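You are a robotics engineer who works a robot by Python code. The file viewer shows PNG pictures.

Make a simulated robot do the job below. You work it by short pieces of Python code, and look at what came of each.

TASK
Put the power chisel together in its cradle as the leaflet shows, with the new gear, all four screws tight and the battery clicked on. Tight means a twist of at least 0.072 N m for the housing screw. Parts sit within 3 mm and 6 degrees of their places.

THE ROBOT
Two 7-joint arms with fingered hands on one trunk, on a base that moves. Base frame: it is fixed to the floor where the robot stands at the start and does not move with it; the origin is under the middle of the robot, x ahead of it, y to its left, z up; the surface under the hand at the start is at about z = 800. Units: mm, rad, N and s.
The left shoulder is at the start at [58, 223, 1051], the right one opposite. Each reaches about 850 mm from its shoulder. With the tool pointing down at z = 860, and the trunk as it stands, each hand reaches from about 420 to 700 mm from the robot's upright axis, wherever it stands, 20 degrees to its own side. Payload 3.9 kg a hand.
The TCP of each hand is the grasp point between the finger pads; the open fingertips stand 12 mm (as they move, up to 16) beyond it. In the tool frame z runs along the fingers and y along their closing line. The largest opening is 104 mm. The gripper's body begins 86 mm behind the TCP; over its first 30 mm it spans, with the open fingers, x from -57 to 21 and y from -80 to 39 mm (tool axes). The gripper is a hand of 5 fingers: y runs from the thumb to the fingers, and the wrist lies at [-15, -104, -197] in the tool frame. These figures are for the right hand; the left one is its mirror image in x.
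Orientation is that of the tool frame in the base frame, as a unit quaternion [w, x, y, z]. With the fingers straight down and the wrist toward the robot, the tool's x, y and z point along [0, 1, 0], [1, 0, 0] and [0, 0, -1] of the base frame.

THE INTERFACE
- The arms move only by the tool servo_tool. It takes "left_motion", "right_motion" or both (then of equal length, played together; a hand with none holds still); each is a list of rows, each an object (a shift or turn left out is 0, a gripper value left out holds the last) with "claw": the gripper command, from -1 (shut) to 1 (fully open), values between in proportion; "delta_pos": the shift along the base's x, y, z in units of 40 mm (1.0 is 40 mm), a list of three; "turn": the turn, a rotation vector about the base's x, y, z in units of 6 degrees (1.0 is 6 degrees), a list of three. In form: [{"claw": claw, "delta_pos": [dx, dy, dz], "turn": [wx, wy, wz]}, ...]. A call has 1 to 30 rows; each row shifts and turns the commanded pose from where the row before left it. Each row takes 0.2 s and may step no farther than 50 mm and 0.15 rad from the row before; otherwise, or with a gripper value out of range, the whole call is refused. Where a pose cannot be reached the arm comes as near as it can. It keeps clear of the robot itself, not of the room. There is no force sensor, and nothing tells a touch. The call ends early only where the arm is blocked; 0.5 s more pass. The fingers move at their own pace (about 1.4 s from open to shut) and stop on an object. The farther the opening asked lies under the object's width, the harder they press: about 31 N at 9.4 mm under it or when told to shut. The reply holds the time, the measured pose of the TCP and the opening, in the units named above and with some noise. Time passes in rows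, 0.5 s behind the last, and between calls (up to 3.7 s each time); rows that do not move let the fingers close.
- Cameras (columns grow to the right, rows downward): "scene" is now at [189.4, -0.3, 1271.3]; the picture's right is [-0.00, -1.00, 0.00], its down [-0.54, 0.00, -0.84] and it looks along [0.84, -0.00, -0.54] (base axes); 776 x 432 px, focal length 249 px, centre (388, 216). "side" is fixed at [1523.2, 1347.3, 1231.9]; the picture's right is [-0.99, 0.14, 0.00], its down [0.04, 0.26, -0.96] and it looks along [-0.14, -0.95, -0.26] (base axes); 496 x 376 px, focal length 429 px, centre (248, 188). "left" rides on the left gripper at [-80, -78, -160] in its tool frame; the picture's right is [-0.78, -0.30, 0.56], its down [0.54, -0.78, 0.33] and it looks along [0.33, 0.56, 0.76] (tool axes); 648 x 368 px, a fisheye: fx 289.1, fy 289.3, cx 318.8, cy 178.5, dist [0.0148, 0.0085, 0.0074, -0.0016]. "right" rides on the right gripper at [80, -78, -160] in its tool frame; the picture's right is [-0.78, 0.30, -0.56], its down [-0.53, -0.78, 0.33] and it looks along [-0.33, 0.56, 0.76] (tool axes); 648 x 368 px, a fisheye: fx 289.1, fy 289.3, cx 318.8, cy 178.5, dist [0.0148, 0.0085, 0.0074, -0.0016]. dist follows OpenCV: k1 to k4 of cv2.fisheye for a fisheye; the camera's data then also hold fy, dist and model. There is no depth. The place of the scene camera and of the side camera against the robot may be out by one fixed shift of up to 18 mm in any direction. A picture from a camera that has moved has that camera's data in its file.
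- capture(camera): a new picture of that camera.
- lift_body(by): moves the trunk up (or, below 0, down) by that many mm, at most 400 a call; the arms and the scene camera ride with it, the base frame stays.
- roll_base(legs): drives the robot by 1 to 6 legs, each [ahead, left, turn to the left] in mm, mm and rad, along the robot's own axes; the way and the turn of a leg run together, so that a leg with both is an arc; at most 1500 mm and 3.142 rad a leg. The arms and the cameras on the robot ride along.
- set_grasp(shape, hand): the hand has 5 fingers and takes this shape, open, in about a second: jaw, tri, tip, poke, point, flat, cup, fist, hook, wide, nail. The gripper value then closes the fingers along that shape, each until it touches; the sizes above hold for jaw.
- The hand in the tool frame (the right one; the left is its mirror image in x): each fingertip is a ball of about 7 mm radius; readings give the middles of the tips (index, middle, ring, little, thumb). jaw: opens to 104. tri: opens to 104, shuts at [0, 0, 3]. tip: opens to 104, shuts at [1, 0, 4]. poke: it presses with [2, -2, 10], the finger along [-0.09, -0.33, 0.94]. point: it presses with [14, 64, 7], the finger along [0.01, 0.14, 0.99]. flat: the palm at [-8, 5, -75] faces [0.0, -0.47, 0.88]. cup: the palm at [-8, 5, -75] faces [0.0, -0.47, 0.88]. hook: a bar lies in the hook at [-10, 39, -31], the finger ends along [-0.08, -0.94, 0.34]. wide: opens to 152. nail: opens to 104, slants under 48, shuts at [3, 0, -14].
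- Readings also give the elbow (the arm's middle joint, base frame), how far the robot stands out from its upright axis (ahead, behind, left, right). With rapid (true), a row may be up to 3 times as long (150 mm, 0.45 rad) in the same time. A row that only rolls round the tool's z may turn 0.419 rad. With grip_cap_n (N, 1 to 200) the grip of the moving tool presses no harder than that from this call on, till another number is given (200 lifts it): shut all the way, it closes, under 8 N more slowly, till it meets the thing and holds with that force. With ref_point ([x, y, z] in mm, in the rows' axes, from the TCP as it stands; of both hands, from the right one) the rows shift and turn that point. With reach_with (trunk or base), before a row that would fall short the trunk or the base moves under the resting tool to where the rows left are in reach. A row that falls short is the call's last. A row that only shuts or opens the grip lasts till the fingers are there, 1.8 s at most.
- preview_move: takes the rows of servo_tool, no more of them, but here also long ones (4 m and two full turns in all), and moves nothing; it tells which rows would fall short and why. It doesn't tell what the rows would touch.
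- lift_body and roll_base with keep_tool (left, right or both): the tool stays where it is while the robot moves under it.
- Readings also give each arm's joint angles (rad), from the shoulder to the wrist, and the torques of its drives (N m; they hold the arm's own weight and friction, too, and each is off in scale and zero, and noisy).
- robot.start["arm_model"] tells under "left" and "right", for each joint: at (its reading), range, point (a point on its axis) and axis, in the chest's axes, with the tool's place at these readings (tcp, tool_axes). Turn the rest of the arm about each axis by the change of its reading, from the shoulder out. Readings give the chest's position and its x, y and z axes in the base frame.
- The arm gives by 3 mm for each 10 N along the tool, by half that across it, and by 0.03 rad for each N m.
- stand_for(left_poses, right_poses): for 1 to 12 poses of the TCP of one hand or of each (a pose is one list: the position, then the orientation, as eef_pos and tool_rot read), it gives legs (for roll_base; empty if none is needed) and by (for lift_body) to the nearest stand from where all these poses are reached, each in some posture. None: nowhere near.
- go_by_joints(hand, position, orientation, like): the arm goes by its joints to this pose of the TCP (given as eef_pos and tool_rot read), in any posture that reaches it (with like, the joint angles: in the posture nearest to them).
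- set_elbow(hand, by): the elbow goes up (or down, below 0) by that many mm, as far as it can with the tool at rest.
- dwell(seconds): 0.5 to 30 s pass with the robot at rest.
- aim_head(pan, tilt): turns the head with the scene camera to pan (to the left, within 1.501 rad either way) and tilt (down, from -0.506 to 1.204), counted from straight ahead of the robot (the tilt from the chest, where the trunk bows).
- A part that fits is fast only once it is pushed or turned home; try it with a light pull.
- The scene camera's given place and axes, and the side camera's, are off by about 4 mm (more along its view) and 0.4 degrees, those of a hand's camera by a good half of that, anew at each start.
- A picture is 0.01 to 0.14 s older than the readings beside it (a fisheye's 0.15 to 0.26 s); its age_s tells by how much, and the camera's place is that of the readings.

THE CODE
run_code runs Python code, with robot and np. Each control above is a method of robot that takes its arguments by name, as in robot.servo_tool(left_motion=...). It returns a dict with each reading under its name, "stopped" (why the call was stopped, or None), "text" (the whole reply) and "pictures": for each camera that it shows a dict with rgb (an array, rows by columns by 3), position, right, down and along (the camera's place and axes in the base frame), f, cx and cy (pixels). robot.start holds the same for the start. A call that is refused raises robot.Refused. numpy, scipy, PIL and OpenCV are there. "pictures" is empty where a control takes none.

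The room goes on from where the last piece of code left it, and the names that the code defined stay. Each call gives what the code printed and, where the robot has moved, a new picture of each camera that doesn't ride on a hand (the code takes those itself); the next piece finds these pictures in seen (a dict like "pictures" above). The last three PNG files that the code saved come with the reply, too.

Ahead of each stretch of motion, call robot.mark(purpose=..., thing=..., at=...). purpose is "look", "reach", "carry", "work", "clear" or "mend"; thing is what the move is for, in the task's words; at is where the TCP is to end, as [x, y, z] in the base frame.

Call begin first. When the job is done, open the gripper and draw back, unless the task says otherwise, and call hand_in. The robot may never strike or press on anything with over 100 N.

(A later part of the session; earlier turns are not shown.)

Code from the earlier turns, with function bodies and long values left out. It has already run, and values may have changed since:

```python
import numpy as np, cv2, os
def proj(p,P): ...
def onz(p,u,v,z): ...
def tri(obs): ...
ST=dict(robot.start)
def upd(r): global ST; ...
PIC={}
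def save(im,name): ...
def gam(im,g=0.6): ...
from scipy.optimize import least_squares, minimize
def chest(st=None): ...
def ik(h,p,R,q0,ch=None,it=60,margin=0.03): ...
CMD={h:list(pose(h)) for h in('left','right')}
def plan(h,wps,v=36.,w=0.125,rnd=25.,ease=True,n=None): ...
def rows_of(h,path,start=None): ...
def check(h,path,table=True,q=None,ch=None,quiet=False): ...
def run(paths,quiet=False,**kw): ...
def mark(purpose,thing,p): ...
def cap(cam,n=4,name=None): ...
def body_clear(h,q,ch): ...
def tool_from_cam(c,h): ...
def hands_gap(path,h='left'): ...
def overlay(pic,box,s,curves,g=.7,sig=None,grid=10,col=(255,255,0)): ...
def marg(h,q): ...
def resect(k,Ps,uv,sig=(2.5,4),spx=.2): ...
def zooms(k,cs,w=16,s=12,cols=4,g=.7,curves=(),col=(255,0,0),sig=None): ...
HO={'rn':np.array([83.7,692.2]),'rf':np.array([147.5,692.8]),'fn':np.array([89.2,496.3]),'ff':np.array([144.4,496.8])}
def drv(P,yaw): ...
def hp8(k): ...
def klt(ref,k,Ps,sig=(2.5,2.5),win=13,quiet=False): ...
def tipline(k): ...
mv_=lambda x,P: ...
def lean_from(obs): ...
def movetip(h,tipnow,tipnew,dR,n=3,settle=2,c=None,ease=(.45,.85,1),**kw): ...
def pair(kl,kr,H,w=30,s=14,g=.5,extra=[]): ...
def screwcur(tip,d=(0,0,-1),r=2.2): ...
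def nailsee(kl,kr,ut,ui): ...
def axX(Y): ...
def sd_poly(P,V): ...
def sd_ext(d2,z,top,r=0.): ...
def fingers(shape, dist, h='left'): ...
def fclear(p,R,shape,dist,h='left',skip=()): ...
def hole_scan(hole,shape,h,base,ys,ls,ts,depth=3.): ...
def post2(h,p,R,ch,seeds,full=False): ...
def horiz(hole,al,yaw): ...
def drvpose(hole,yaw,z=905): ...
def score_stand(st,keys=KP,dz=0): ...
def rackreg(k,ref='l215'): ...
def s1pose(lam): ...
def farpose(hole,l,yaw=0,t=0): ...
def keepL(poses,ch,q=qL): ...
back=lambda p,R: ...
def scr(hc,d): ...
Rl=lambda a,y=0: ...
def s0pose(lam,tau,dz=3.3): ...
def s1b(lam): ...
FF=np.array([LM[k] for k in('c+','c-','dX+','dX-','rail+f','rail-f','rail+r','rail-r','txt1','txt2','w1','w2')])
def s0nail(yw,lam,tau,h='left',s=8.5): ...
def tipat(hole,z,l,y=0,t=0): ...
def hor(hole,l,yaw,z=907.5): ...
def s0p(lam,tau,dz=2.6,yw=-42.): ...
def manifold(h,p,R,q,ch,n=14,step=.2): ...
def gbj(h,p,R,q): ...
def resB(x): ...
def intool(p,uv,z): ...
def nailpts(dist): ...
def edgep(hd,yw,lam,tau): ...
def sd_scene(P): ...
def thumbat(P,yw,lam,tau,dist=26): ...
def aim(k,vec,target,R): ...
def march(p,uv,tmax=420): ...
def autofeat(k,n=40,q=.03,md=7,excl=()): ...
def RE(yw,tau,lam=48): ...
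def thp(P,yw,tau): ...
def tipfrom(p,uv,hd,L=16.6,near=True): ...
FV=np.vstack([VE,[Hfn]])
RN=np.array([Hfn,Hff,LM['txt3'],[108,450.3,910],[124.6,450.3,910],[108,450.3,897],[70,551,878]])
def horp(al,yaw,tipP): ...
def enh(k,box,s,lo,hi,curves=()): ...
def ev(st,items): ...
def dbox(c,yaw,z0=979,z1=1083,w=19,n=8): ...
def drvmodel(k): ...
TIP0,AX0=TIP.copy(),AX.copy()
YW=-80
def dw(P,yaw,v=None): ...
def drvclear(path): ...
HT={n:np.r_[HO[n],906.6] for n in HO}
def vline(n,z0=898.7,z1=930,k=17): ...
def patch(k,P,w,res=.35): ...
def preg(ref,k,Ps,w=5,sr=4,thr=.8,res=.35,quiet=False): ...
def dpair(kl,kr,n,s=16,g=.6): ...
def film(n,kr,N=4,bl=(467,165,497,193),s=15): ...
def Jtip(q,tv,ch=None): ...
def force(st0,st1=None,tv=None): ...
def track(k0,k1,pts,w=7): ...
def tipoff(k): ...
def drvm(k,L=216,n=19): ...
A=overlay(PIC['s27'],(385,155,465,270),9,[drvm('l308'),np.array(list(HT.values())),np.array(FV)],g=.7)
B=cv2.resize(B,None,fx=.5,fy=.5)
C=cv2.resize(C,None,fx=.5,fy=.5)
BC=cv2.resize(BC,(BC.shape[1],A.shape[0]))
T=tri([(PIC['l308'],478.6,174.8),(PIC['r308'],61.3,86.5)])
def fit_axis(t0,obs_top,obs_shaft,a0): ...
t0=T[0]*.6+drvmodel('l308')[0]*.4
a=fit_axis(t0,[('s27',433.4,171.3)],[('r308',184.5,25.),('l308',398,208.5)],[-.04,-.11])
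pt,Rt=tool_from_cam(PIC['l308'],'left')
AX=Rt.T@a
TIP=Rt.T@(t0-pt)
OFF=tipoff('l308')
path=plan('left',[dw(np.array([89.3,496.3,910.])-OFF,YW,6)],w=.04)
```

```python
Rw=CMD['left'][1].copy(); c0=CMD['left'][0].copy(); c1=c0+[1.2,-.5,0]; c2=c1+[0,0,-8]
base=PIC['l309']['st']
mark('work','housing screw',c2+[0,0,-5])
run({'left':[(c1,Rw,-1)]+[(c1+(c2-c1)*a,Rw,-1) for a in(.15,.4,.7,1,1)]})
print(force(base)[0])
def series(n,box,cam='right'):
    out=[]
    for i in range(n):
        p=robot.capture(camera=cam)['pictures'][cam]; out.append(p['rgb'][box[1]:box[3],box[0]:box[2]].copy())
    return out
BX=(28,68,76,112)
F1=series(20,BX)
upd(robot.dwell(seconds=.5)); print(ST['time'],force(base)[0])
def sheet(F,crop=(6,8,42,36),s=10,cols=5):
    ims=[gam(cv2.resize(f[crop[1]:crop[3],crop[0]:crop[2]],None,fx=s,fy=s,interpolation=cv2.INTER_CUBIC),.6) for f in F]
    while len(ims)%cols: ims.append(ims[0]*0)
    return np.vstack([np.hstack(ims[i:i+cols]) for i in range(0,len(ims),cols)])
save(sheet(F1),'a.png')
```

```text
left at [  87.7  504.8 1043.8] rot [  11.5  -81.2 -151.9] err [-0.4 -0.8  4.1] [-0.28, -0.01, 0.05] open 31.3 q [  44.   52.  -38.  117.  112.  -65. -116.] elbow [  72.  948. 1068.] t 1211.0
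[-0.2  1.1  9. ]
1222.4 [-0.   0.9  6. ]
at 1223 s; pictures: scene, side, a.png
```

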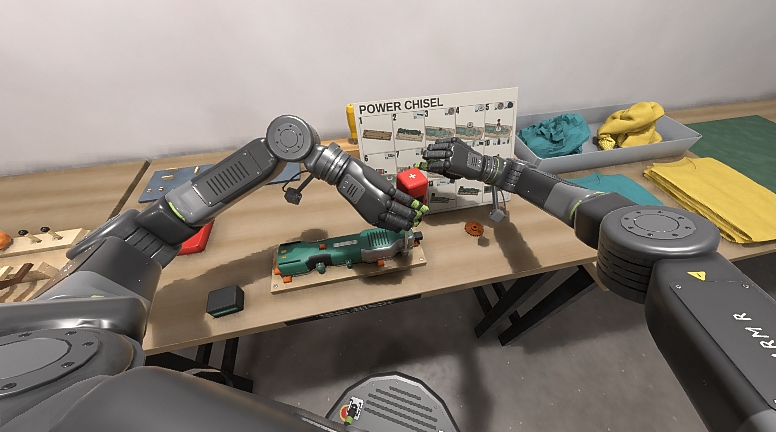

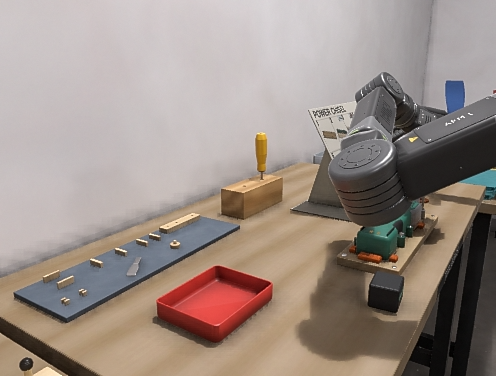

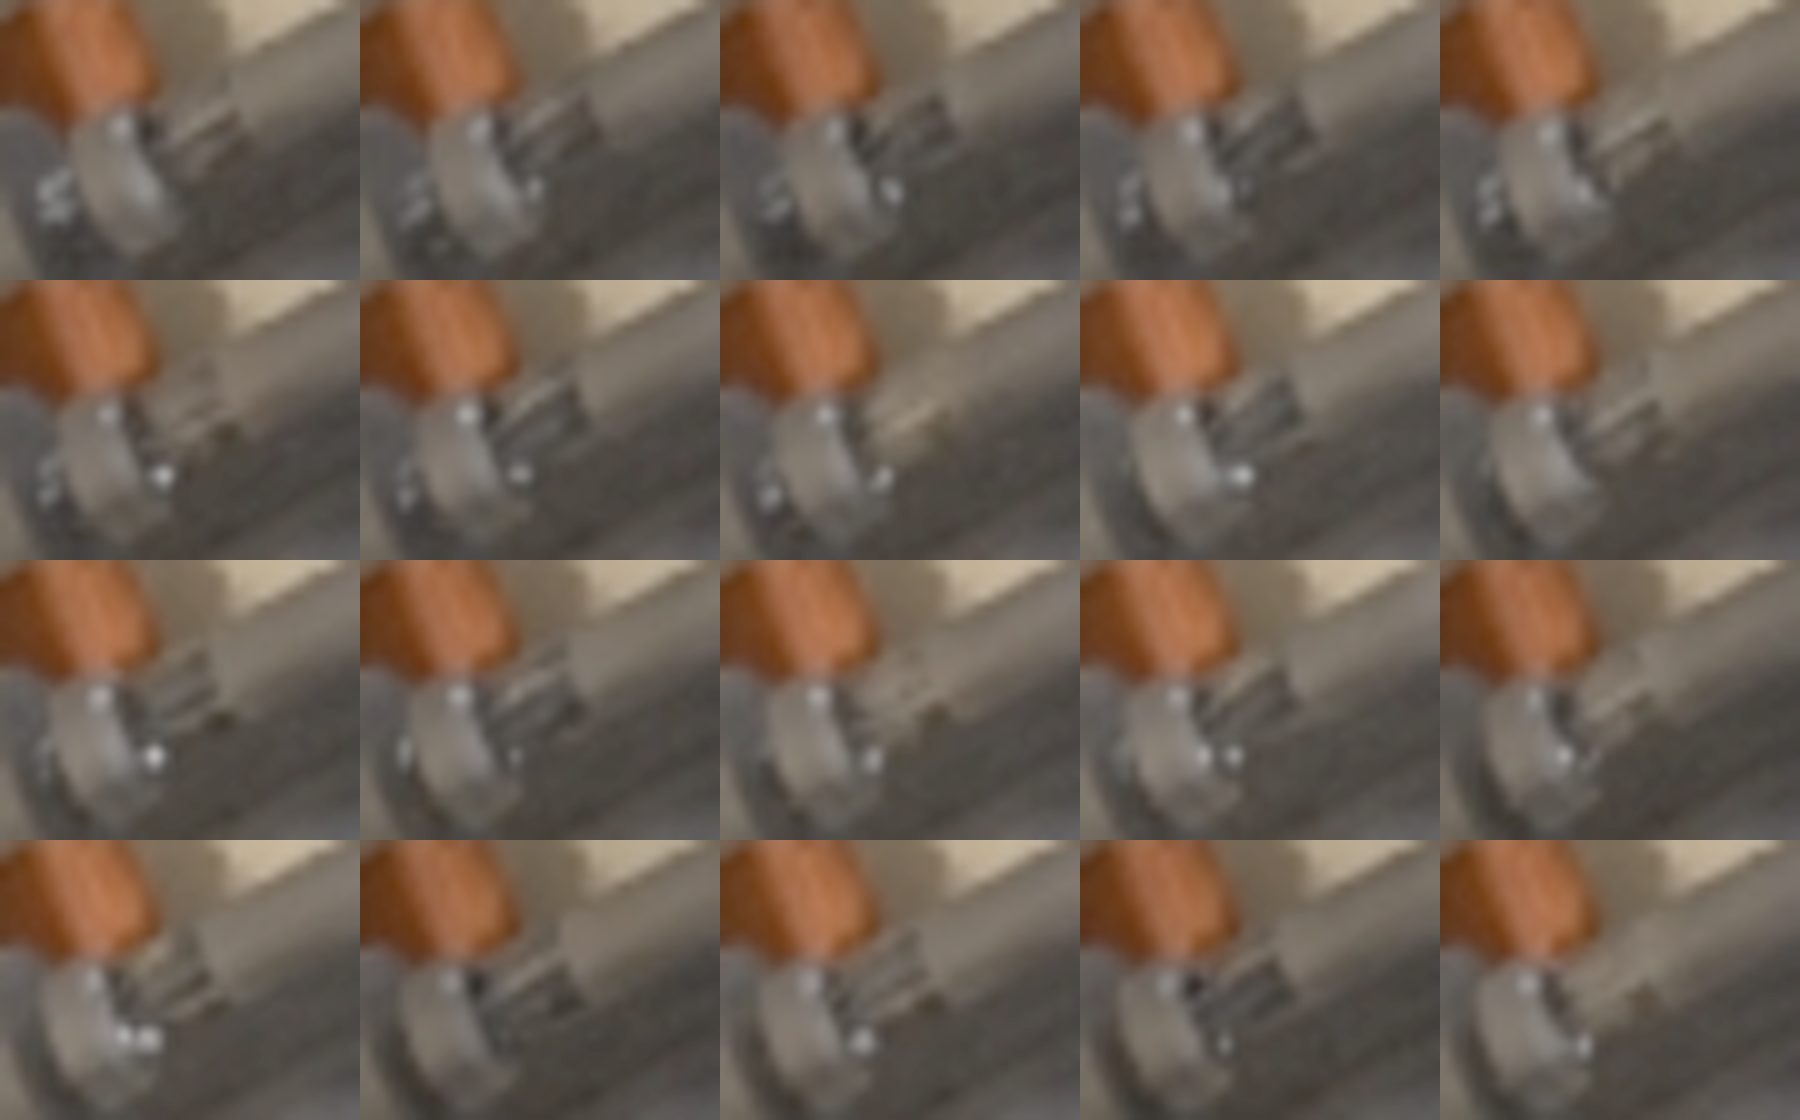

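```python
c0=CMD['left'][0].copy(); c1=c0+[0,0,-5]
run({'left':[(c0+(c1-c0)*a,Rw,-1) for a in np.linspace(.125,1,8)]})
print(force(base)[0])
F2=series(25,BX)
upd(robot.dwell(seconds=.5)); print(ST['time'],force(base)[0])
save(sheet(F2,crop=(3,10,39,38)),'a.png')
```

```text
left at [  87.   503.7 1041. ] rot [  11.4  -81.1 -151.8] err [-1.1 -2.   6.3] [-0.26, 0.04, 0.14] open 31.4 q [  43.   52.  -38.  117.  112.  -65. -117.] elbow [  72.  950. 1069.] t 1226.5
[-0.5  1.7 13.8]
1240.6 [-0.1  0.4 12.2]
at 1241 s; pictures: scene, side, a.png
```

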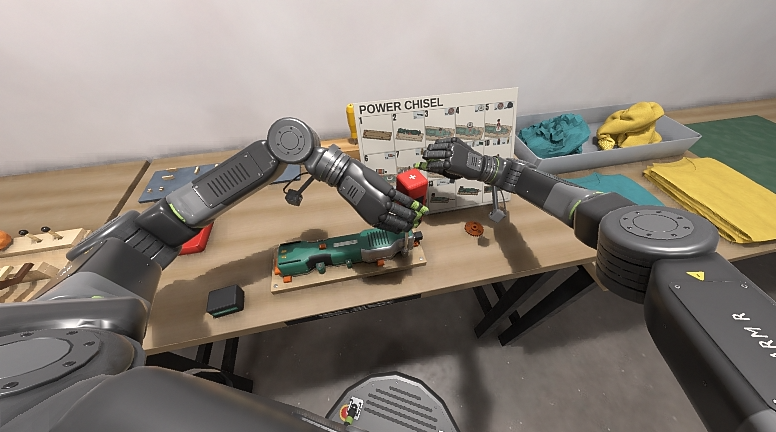

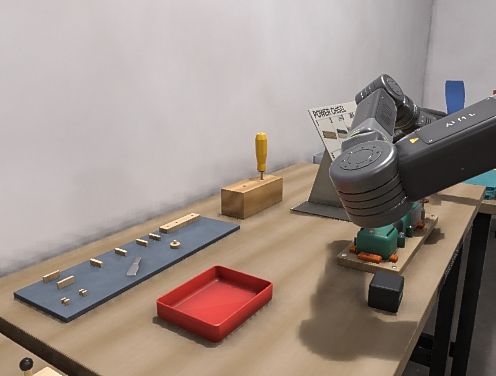

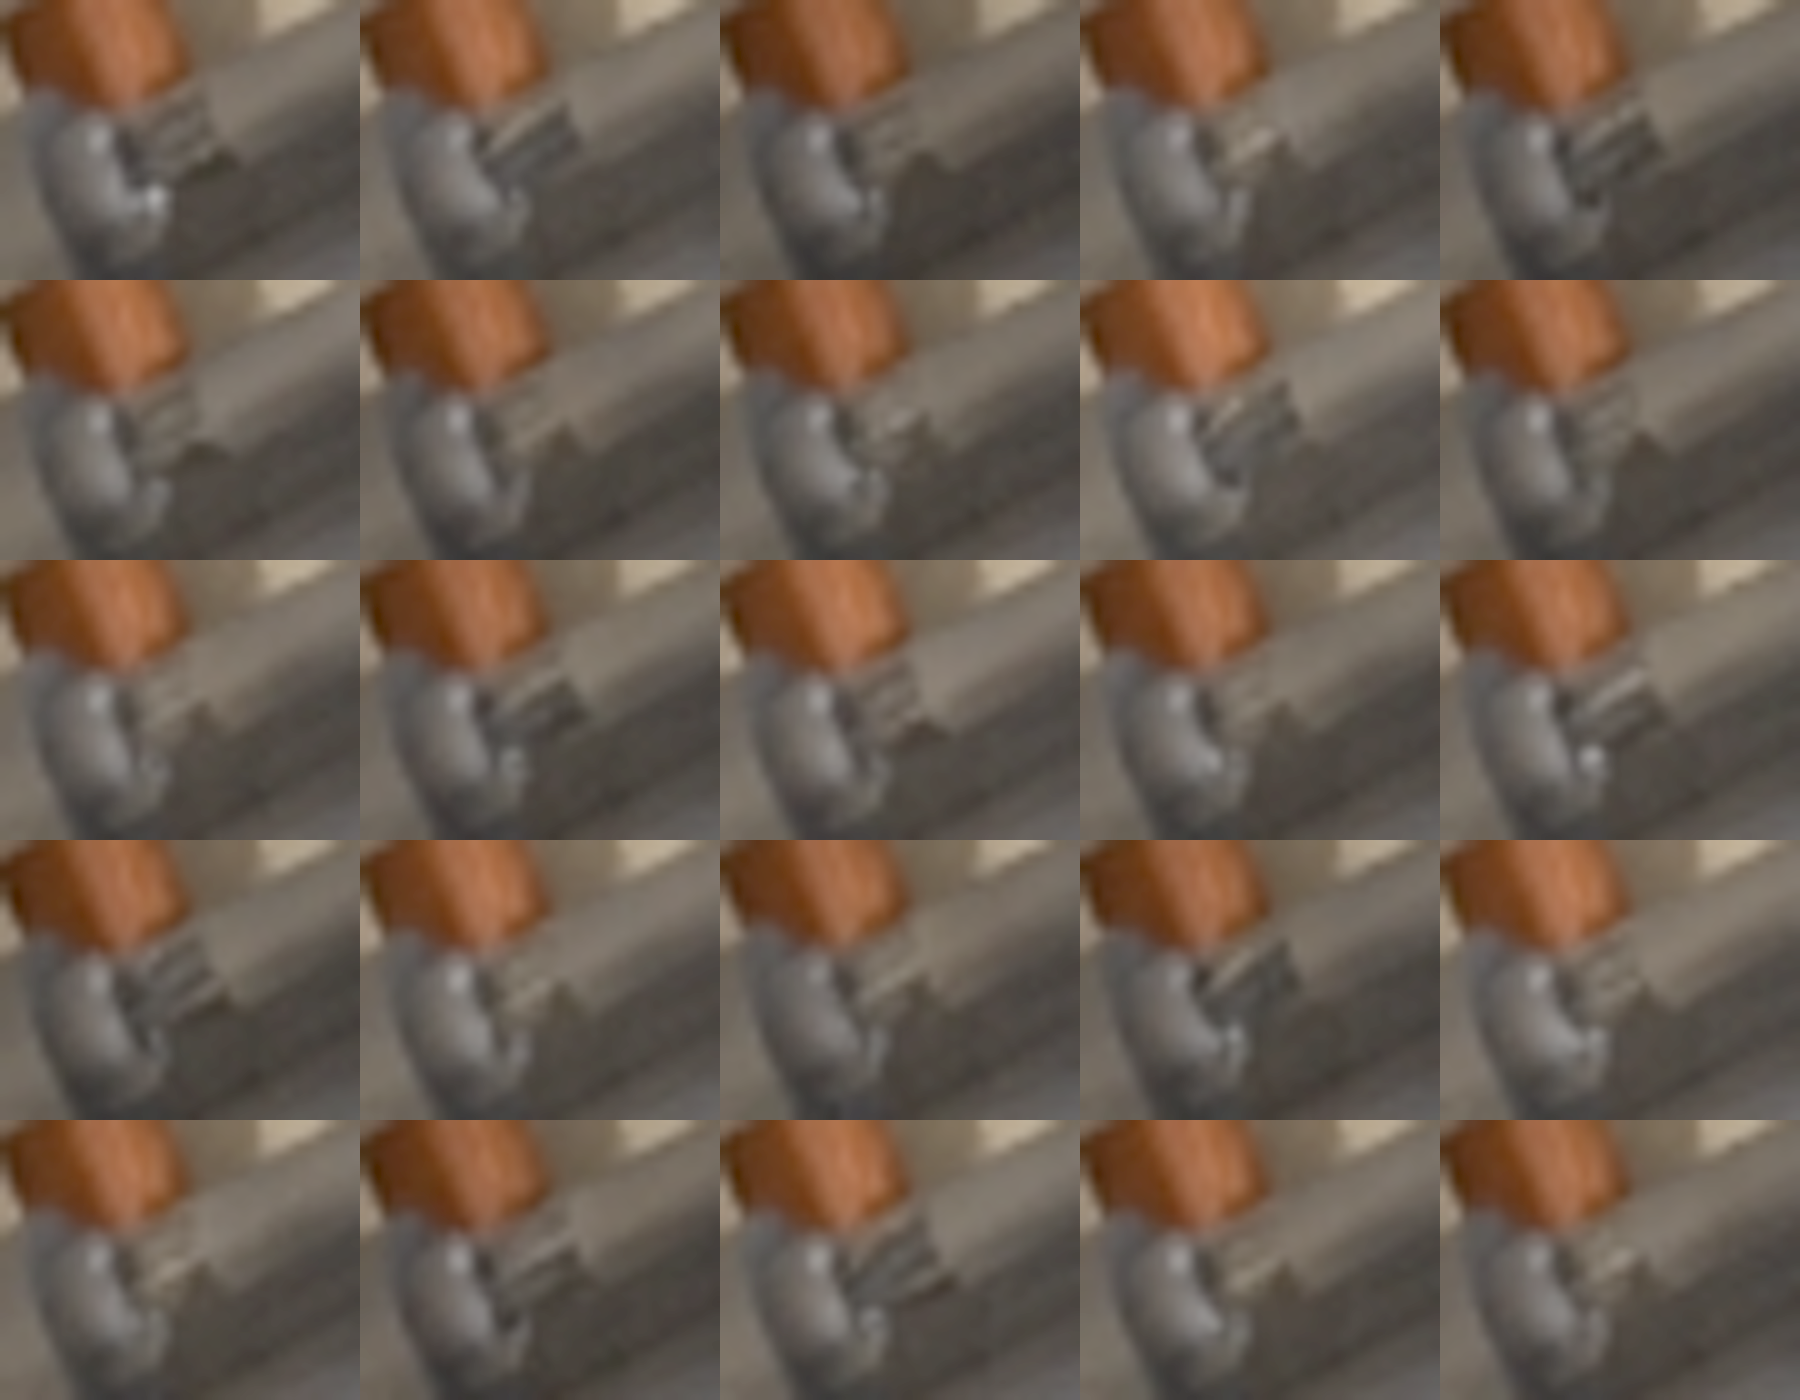

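```python
def aligned(F,shift=None):
    X=np.array(F).astype(np.float32); Y=[]
    ref=X.mean(0)
    for i,x in enumerate(X):
        s=np.zeros(2) if shift is None else shift[i]
        M=np.float32([[1,0,-s[0]],[0,1,-s[1]]]); x=cv2.warpAffine(x,M,(x.shape[1],x.shape[0]),flags=cv2.INTER_CUBIC,borderMode=cv2.BORDER_REPLICATE)
        Y.append(x/x.mean((0,1))*ref.mean((0,1)))
    return np.array(Y)
dv=np.array([-.87,.49])
Y1=aligned(F1,[dv*(0.4+4.0*i/19-7.0) for i in range(20)]); Y2=aligned(F2)
Ya=np.concatenate([Y1,Y2])
B=Ya[:,18:28,18:27].reshape(len(Ya),-1).copy(); B[:20]-=B[:20].mean(0); B[20:]-=B[20:].mean(0)
u_,s_,vt=np.linalg.svd(B,full_matrices=False); print(s_[:6].round(0))
ph=np.degrees(np.arctan2(u_[:,1],u_[:,0])); rk=np.argsort(np.argsort(ph))/len(ph)*360
for a in(rk[:20],rk[20:]):
    d=np.diff(a)%360; z=np.exp(1j*np.radians(d)).mean(); print(d.round(0),'mean',np.degrees(np.angle(z)).round(),abs(z).round(2))
o1=np.argsort(rk[:20]); o2=np.argsort(rk[20:])
save(np.vstack([sheet([Y1[i].clip(0,255).astype(np.uint8) for i in o1],crop=(6,14,30,36),s=8,cols=10),sheet([Y2[i].clip(0,255).astype(np.uint8) for i in o2],crop=(6,14,30,36),s=8,cols=10)]),'a.png')
```

```text
[697. 329. 292. 228. 169. 133.]
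[ 80.  48. 344. 224. 256. 224. 192. 208. 216. 176. 232. 232. 192. 216. 200. 224. 160. 240. 232.] mean -146.0 0.65
[272. 160.  88. 104. 128.  64.  88. 120. 112.  80. 112. 160.  72. 112. 136.  96.  96.  88. 136.  48. 112. 112. 104.  88.] mean 106.0 0.82
at 1241 s; pictures: a.png
```

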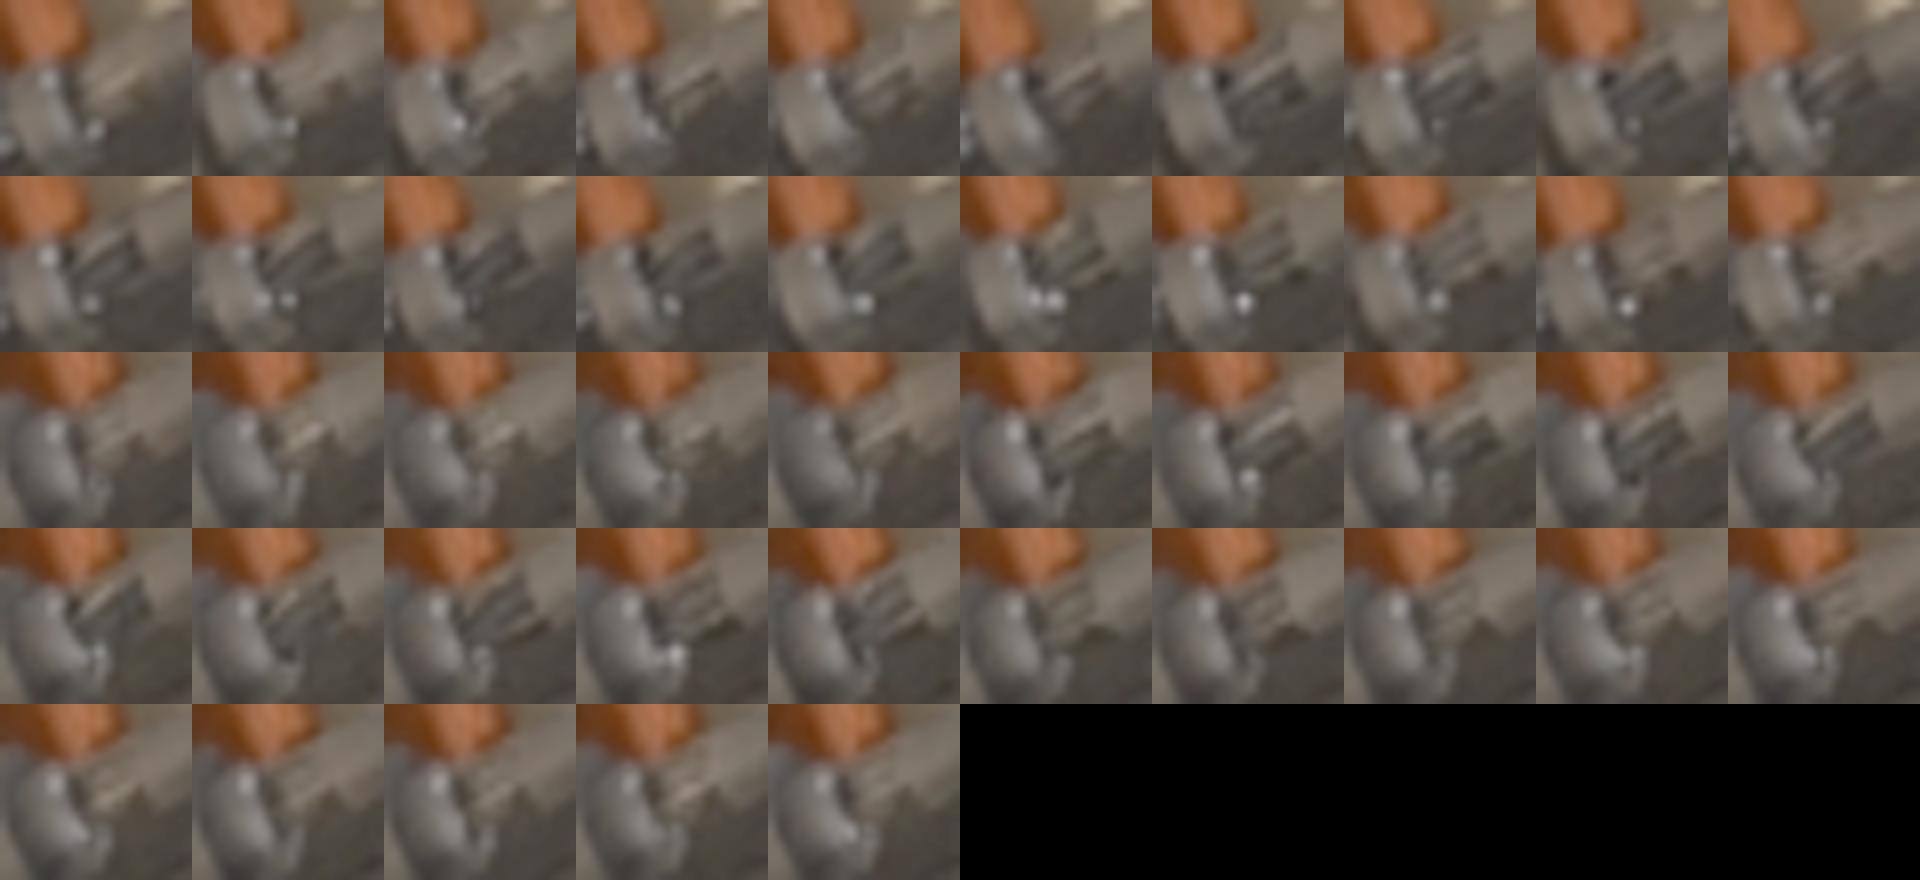

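```python
c0=CMD['left'][0].copy(); c1=c0+[0,0,19]
mark('clear','housing screw',c1)
run({'left':[(c0+(c1-c0)*a,Rw,-1) for a in(.2,.45,.7,.9,1,1)]})
cap('left',4,'l310'); cap('right',4,'r310'); klt('r309','r310',RN); klt('l309','l310',FV); cap('scene',4,'s28')
print(drvmodel('l310')[0],track('l307','l310',[(378,193),(373,209),(348,192),(372,236),(364,256)]))
save(dpair('l310','r310','fn'),'a.png')
for y in(-65,-72,-80):
    p,R=drv(np.r_[HO['rn'],903],y); s=post2('left',p,R,chest(),[ST['left_joint angles']]); print(y,round(s[0]),np.degrees(s[1]).round())
```

```text
left at [  89.   504.6 1054.1] rot [  11.5  -80.7 -152.3] err [ 1.  -1.1  0.4] [0.14, -0.05, -0.01] open 32.1 q [  45.   52.  -38.  117.  112.  -66. -114.] elbow [  77.  944. 1070.] t 1243.0
klt r310 6 of 7 med 0.02 [-0.2 -0.1 -0.7 -1.5  1.8 -0.4] sd [0.3 0.5 0.4]
klt l310 15 of 16 med 0.07 [ 0.3 -0.9 -1.2 -0.   0.5  1.2] sd [0.5 0.3 0.5]
[ 90.3 495.1 912.1] [(-2.7, -1.7, 0.85), (-1.4, -1.2, 0.96), (-1.7, -0.6, 1.0), (-0.4, -1.6, 0.85), (-1.2, -1.8, 0.77)]
-65 13 [  65.  105.  -78.  131.  150.  -48. -154.]
-72 17 [  88.  101.  -96.  127.  146.  -58. -152.]
-80 16 [  88.   97.  -95.  122.  148.  -66. -156.]
at 1250 s; pictures: scene, side, a.png
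```

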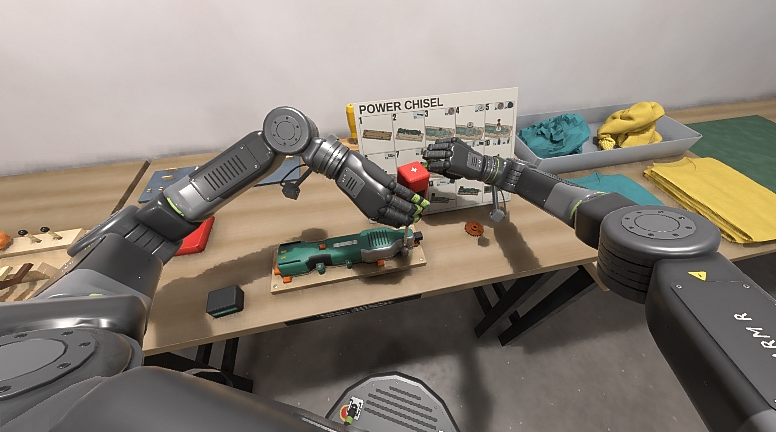

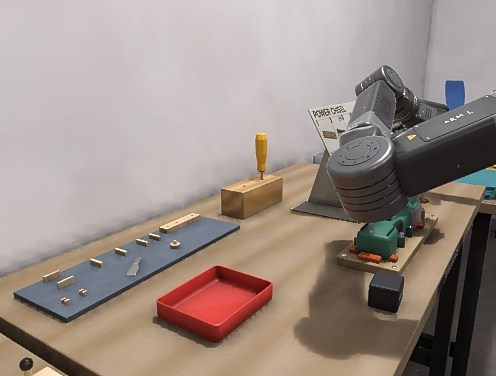

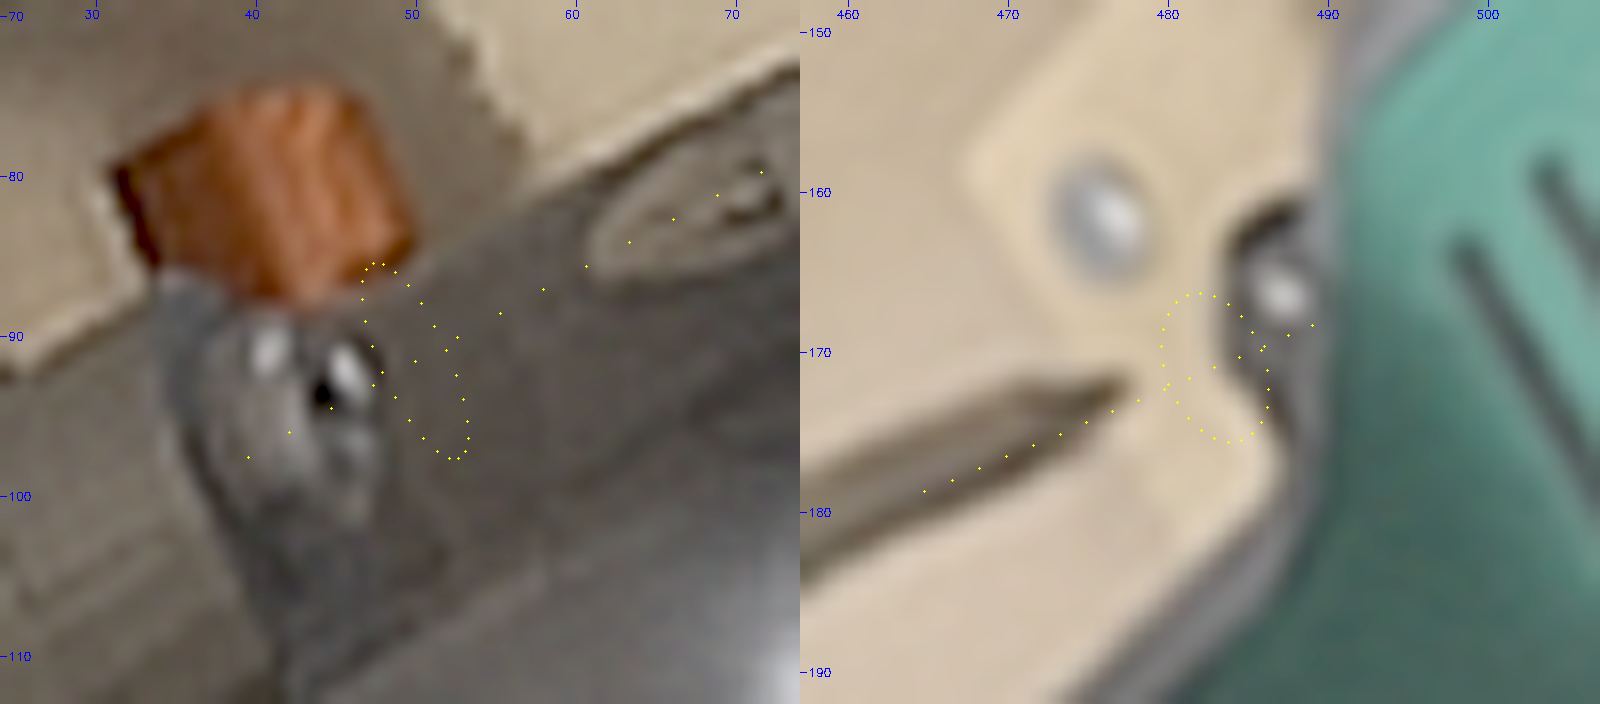

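```python
T=tri([(PIC['l310'],477.7,171.8),(PIC['r310'],60.5,85.4)]); print(T, drvmodel('l310')[0])
def plus(k,guess):
    a=PIC[k]['rgb'].astype(float); u,v=int(guess[0]),int(guess[1]); w=a[v-5:v+6,u-5:u+6]; m=np.clip(w[...,1]+w[...,2]-2*150,0,None)
    yy,xx=np.mgrid[v-5:v+6,u-5:u+6]; return (m*xx).sum()/m.sum()+.5,(m*yy).sum()/m.sum()+.5
pl=plus('s28',(413,170)); print(pl)
t0=T[0]
save(np.vstack([overlay(PIC['l310'],(370,190,420,225),10,[drvmodel('l310')],g=.7),overlay(PIC['r310'],(160,15,210,50),10,[drvmodel('l310')],g=.7),overlay(PIC['s28'],(390,155,440,190),10,[drvm('l310')],g=.7)]),'a.png')
```

```text
(array([ 88.7, 498.3, 914. ]), [array([0.2, 0.2]), array([-0.1, -0.3])]) [ 90.3 495.1 912.1]
(np.float64(412.97908921933083), np.float64(169.08596654275092))
at 1250 s; pictures: a.png
```

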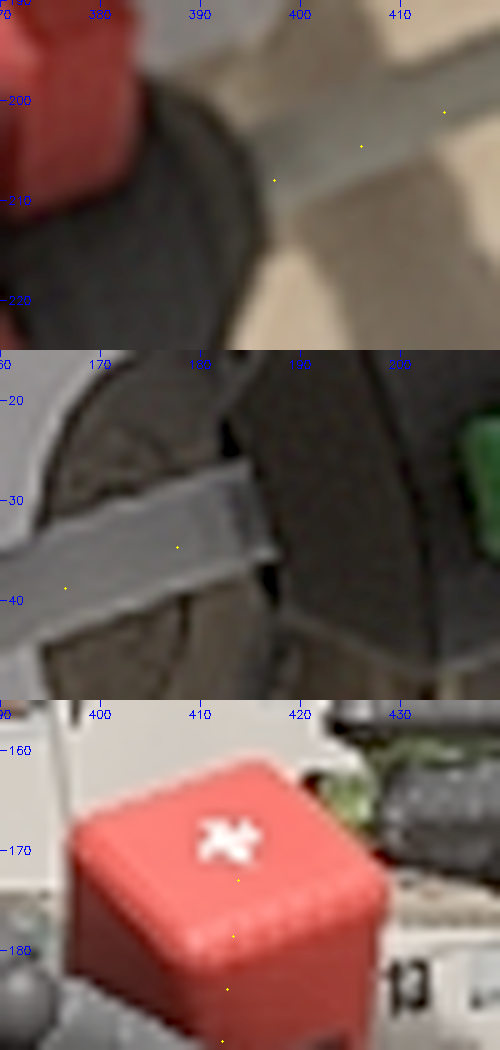

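```python
a=fit_axis(t0,[('s28',412.4,169.1)],[('r310',184,31.7),('l310',397.5,207.3)],[0.01,0.01])
pt,Rt=tool_from_cam(PIC['l310'],'left'); print(a*1000); AX=Rt.T@a; TIP=Rt.T@(t0-pt); print(TIP,tipoff('l310'))
wps=[dw([87,503,938],-80,16),dw([80,600,942],-76),dw([82.5,685,936],-72,30),dw([83.2,693,914],-72,10)]
path=plan('left',wps,v=34); q=check('left',path); print(hands_gap(path,'left'))
qq=np.array(ST['left_joint angles'])
for i,(pp,RR,c) in enumerate(path):
    qq,e1,e2=ik('left',pp,RR,qq)
    if i%2==0: print(i,(pp+RR@TIP).round(),np.degrees(qq).round(),round(marg('left',qq)),round(body_clear('left',qq,chest())),round(e1,1))
print(robot.preview_move(left_motion=rows_of('left',path))['text'][:500])
```

```text
axis [ 0. -0.] res [ 0.4  1.4 -1.2 -1. ]
[ 16.8  -6.8 999.8]
[-113.6    8.5   80.5] [ 0.7 -3.4 -0.2]
left 12 rows; ik err 0.0 q [  31.  107.  -47.  128.  162.  -52. -168.] {}
97
0 [ 88. 502. 919.] [  45.   52.  -38.  117.  112.  -66. -114.] 27 232 0.0
2 [ 86. 521. 938.] [  45.   56.  -35.  121.  115.  -66. -113.] 23 218 0.0
4 [ 81. 582. 941.] [  33.   70.  -25.  126.  125.  -62. -120.] 18 185 0.0
6 [ 81. 640. 939.] [  12.   98.  -17.  129.  153.  -50. -150.] 11 170 0.0
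8 [ 83. 684. 932.] [  30.  107.  -42.  128.  162.  -52. -164.] 2 170 0.0
10 [ 83. 692. 917.] [  31.  107.  -46.  128.  162.  -52. -167.] 2 171 0.0
every row is in reach
left fingertips at the last pose, as now bent (base frame): [[1084.0, 622.0, 1046.0], [1080.0, 614.0, 1059.0], [1078.0, 608.0, 1076.0], [1063.0, 617.0, 1093.0], [1129.0, 599.0, 1055.0]]
at 1252 s; pictures: scene, side
```

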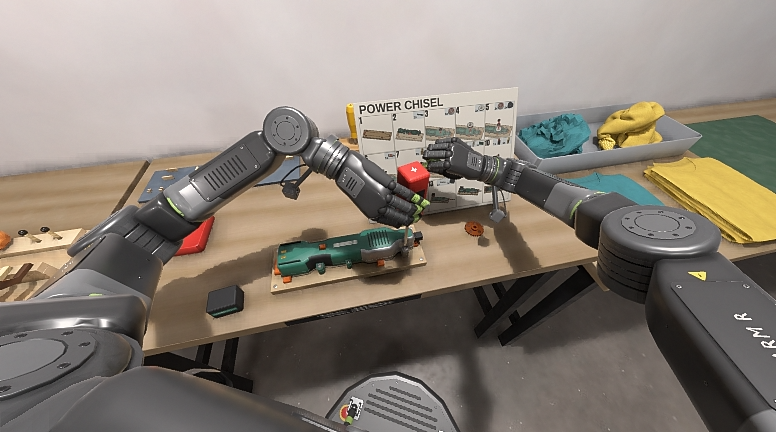

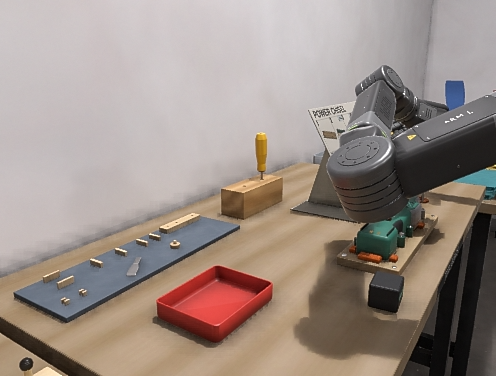

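```python
wps=[dw([87,503,938],-80,16),dw([80,600,942],-77),dw([82.5,686,936],-74,28),dw([83.0,694.5,914],-74,10)]
path=plan('left',wps,v=30)
mark('carry','powered screwdriver',path[-1][0])
run({'left':path+[path[-1]]*3})
cap('left',5,'l311')
print(drvmodel('l311')[0],tipoff('l311'))
save(overlay(PIC['l311'],(330,20,648,300),4,[np.array(FF),np.array(FV),np.array(list(HT.values())),drvmodel('l311')],g=.7,grid=20),'a.png')
save(dpair('l311',None,'rn'),'b.png')
```

```text
left at [  79.3  699.  1055.2] rot [  16.2  -78.7 -147.4] err [-1.  -0.2  1.8] [0.07, 0.11, -0.11] open 31.6 q [  35.  105.  -49.  127.  160.  -55. -166.] elbow [ -55. 1096. 1282.] t 1255.9
[ 82.7 694.4 915.9] [-0.3 -0.1  1.9]
at 1259 s; pictures: scene, side, a.png, b.png
```

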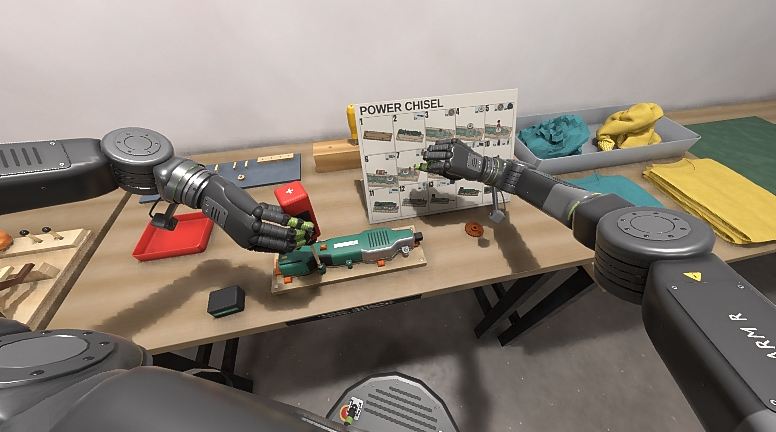

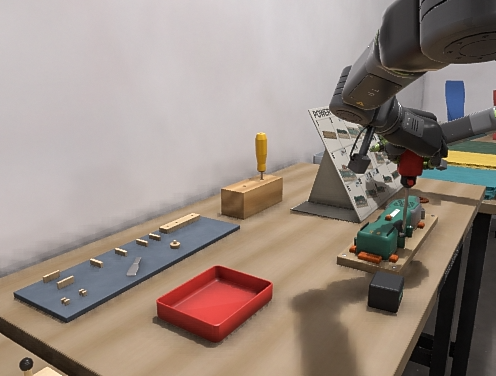

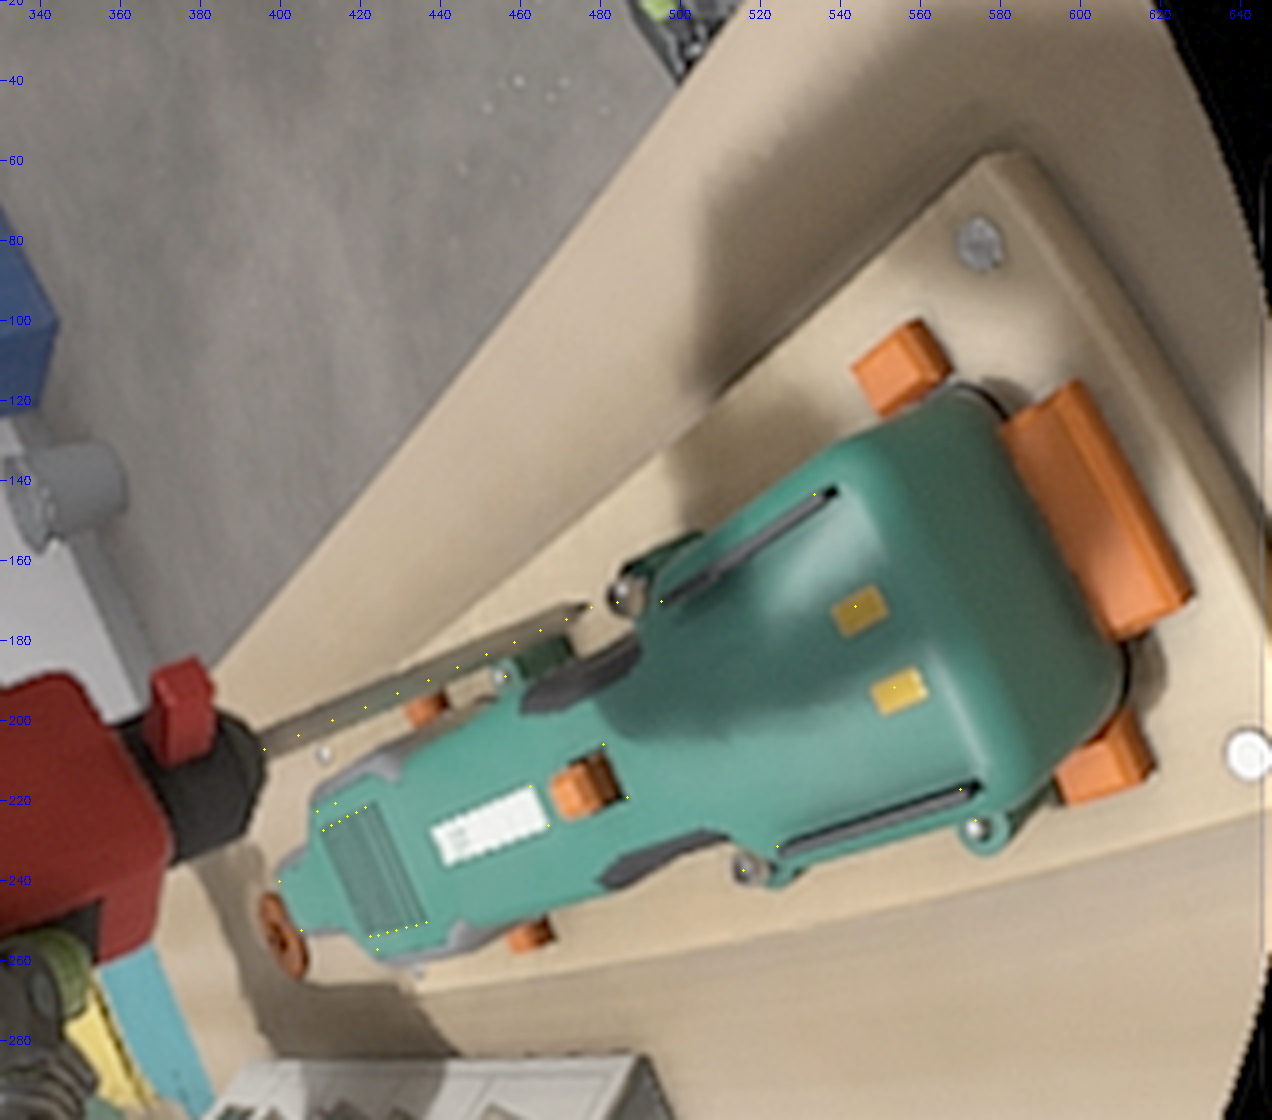

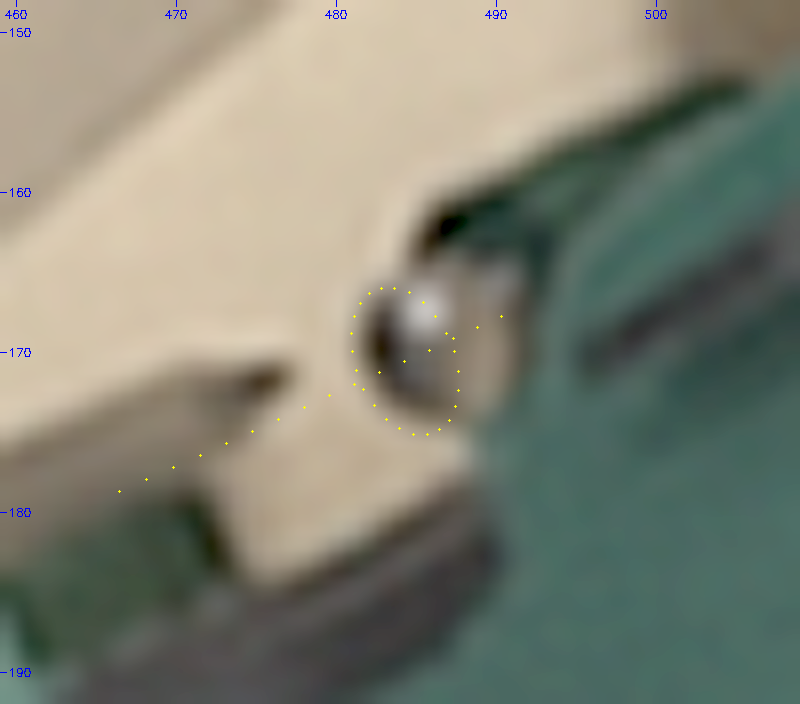

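```python
Ps=np.vstack([np.array(FF)[[0,1,2,3,8,9]],HT['rf'],HT['rn']])
uv=proj(PIC['l311'],Ps); print(uv.round(1))
z=zooms('l311',list(uv),w=10,s=20,cols=4,curves=[Ps]); save(z[0],'a.png')
```

```text
[[543.8 171.5]
 [553.5 191.8]
 [456.4 189.2]
 [573.8 225.2]
 [462.7 216.5]
 [467.2 226.4]
 [515.8 237.7]
 [484.3 170.6]]
at 1259 s; pictures: a.png
```

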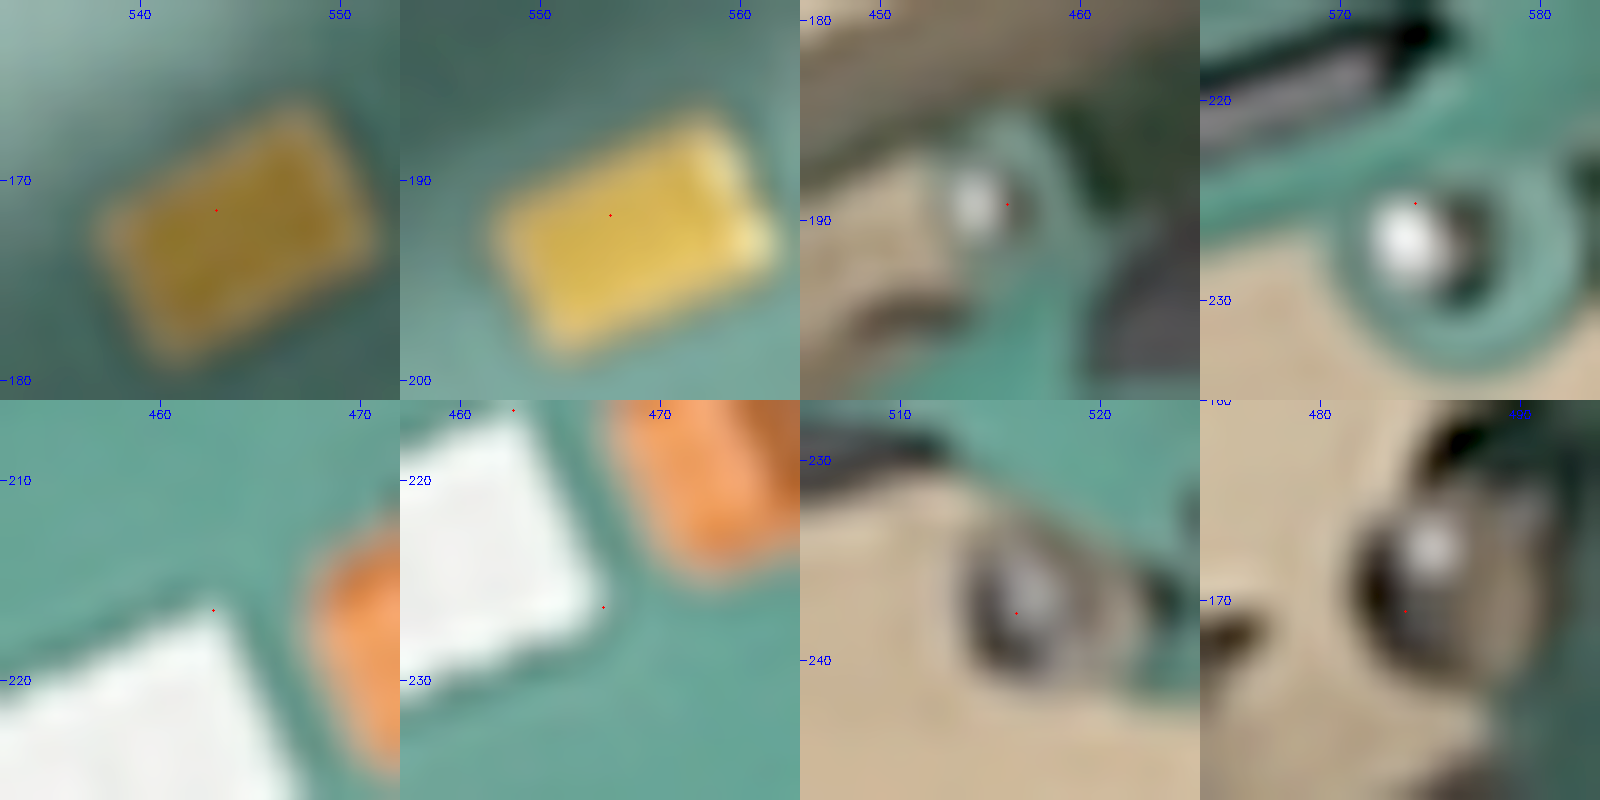

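```python
resect('l311',Ps[:7],[(544.8,172.7),(554.6,193.0),(455.8,189.2),(575.3,227.2),(463.2,215.9),(467.6,226.7),(516,237.3)],spx=.4)
hd=onz(PIC['l311'],484.8,169.7,906.6); print('head',hd)
t0=drvmodel('l311')[0]; t1=onz(PIC['l311'],477.6,170.9,t0[2]); print('tip',t0,t1,proj(PIC['l311'],t0[None]))
cap('scene',6,'s29'); cap('right',5,'r311')
u=proj(PIC['s29'],HT['rn'][None])[0]
A=overlay(PIC['s29'],(int(u[0])-25,int(u[1])-35,int(u[0])+25,int(u[1])+15),16,[np.array(FF),HT['rn'][None],drvmodel('l311')],g=.7)
u=proj(PIC['r311'],HT['rn'][None])[0]
B=overlay(PIC['r311'],(int(u[0])-15,int(u[1])-30,int(u[0])+35,int(u[1])+20),16,[HT['rn'][None],drvmodel('l311')],g=.7)
save(np.hstack([A,B]),'a.png')
```

```text
resect [-1.6 -0.7 -0.7 -1.1 -0.   5.8] [[0.2, -0.1], [-0.0, -0.0], [0.9, -0.1], [-0.7, -0.9], [-0.2, 0.8], [-0.2, -0.1], [0.2, 1.0]]
head [ 82.9 692.8 906.6]
tip [ 82.2 693.3 915.4] [ 81.4 693.7 915.4] [[477.9 172. ]]
at 1266 s; pictures: a.png
```

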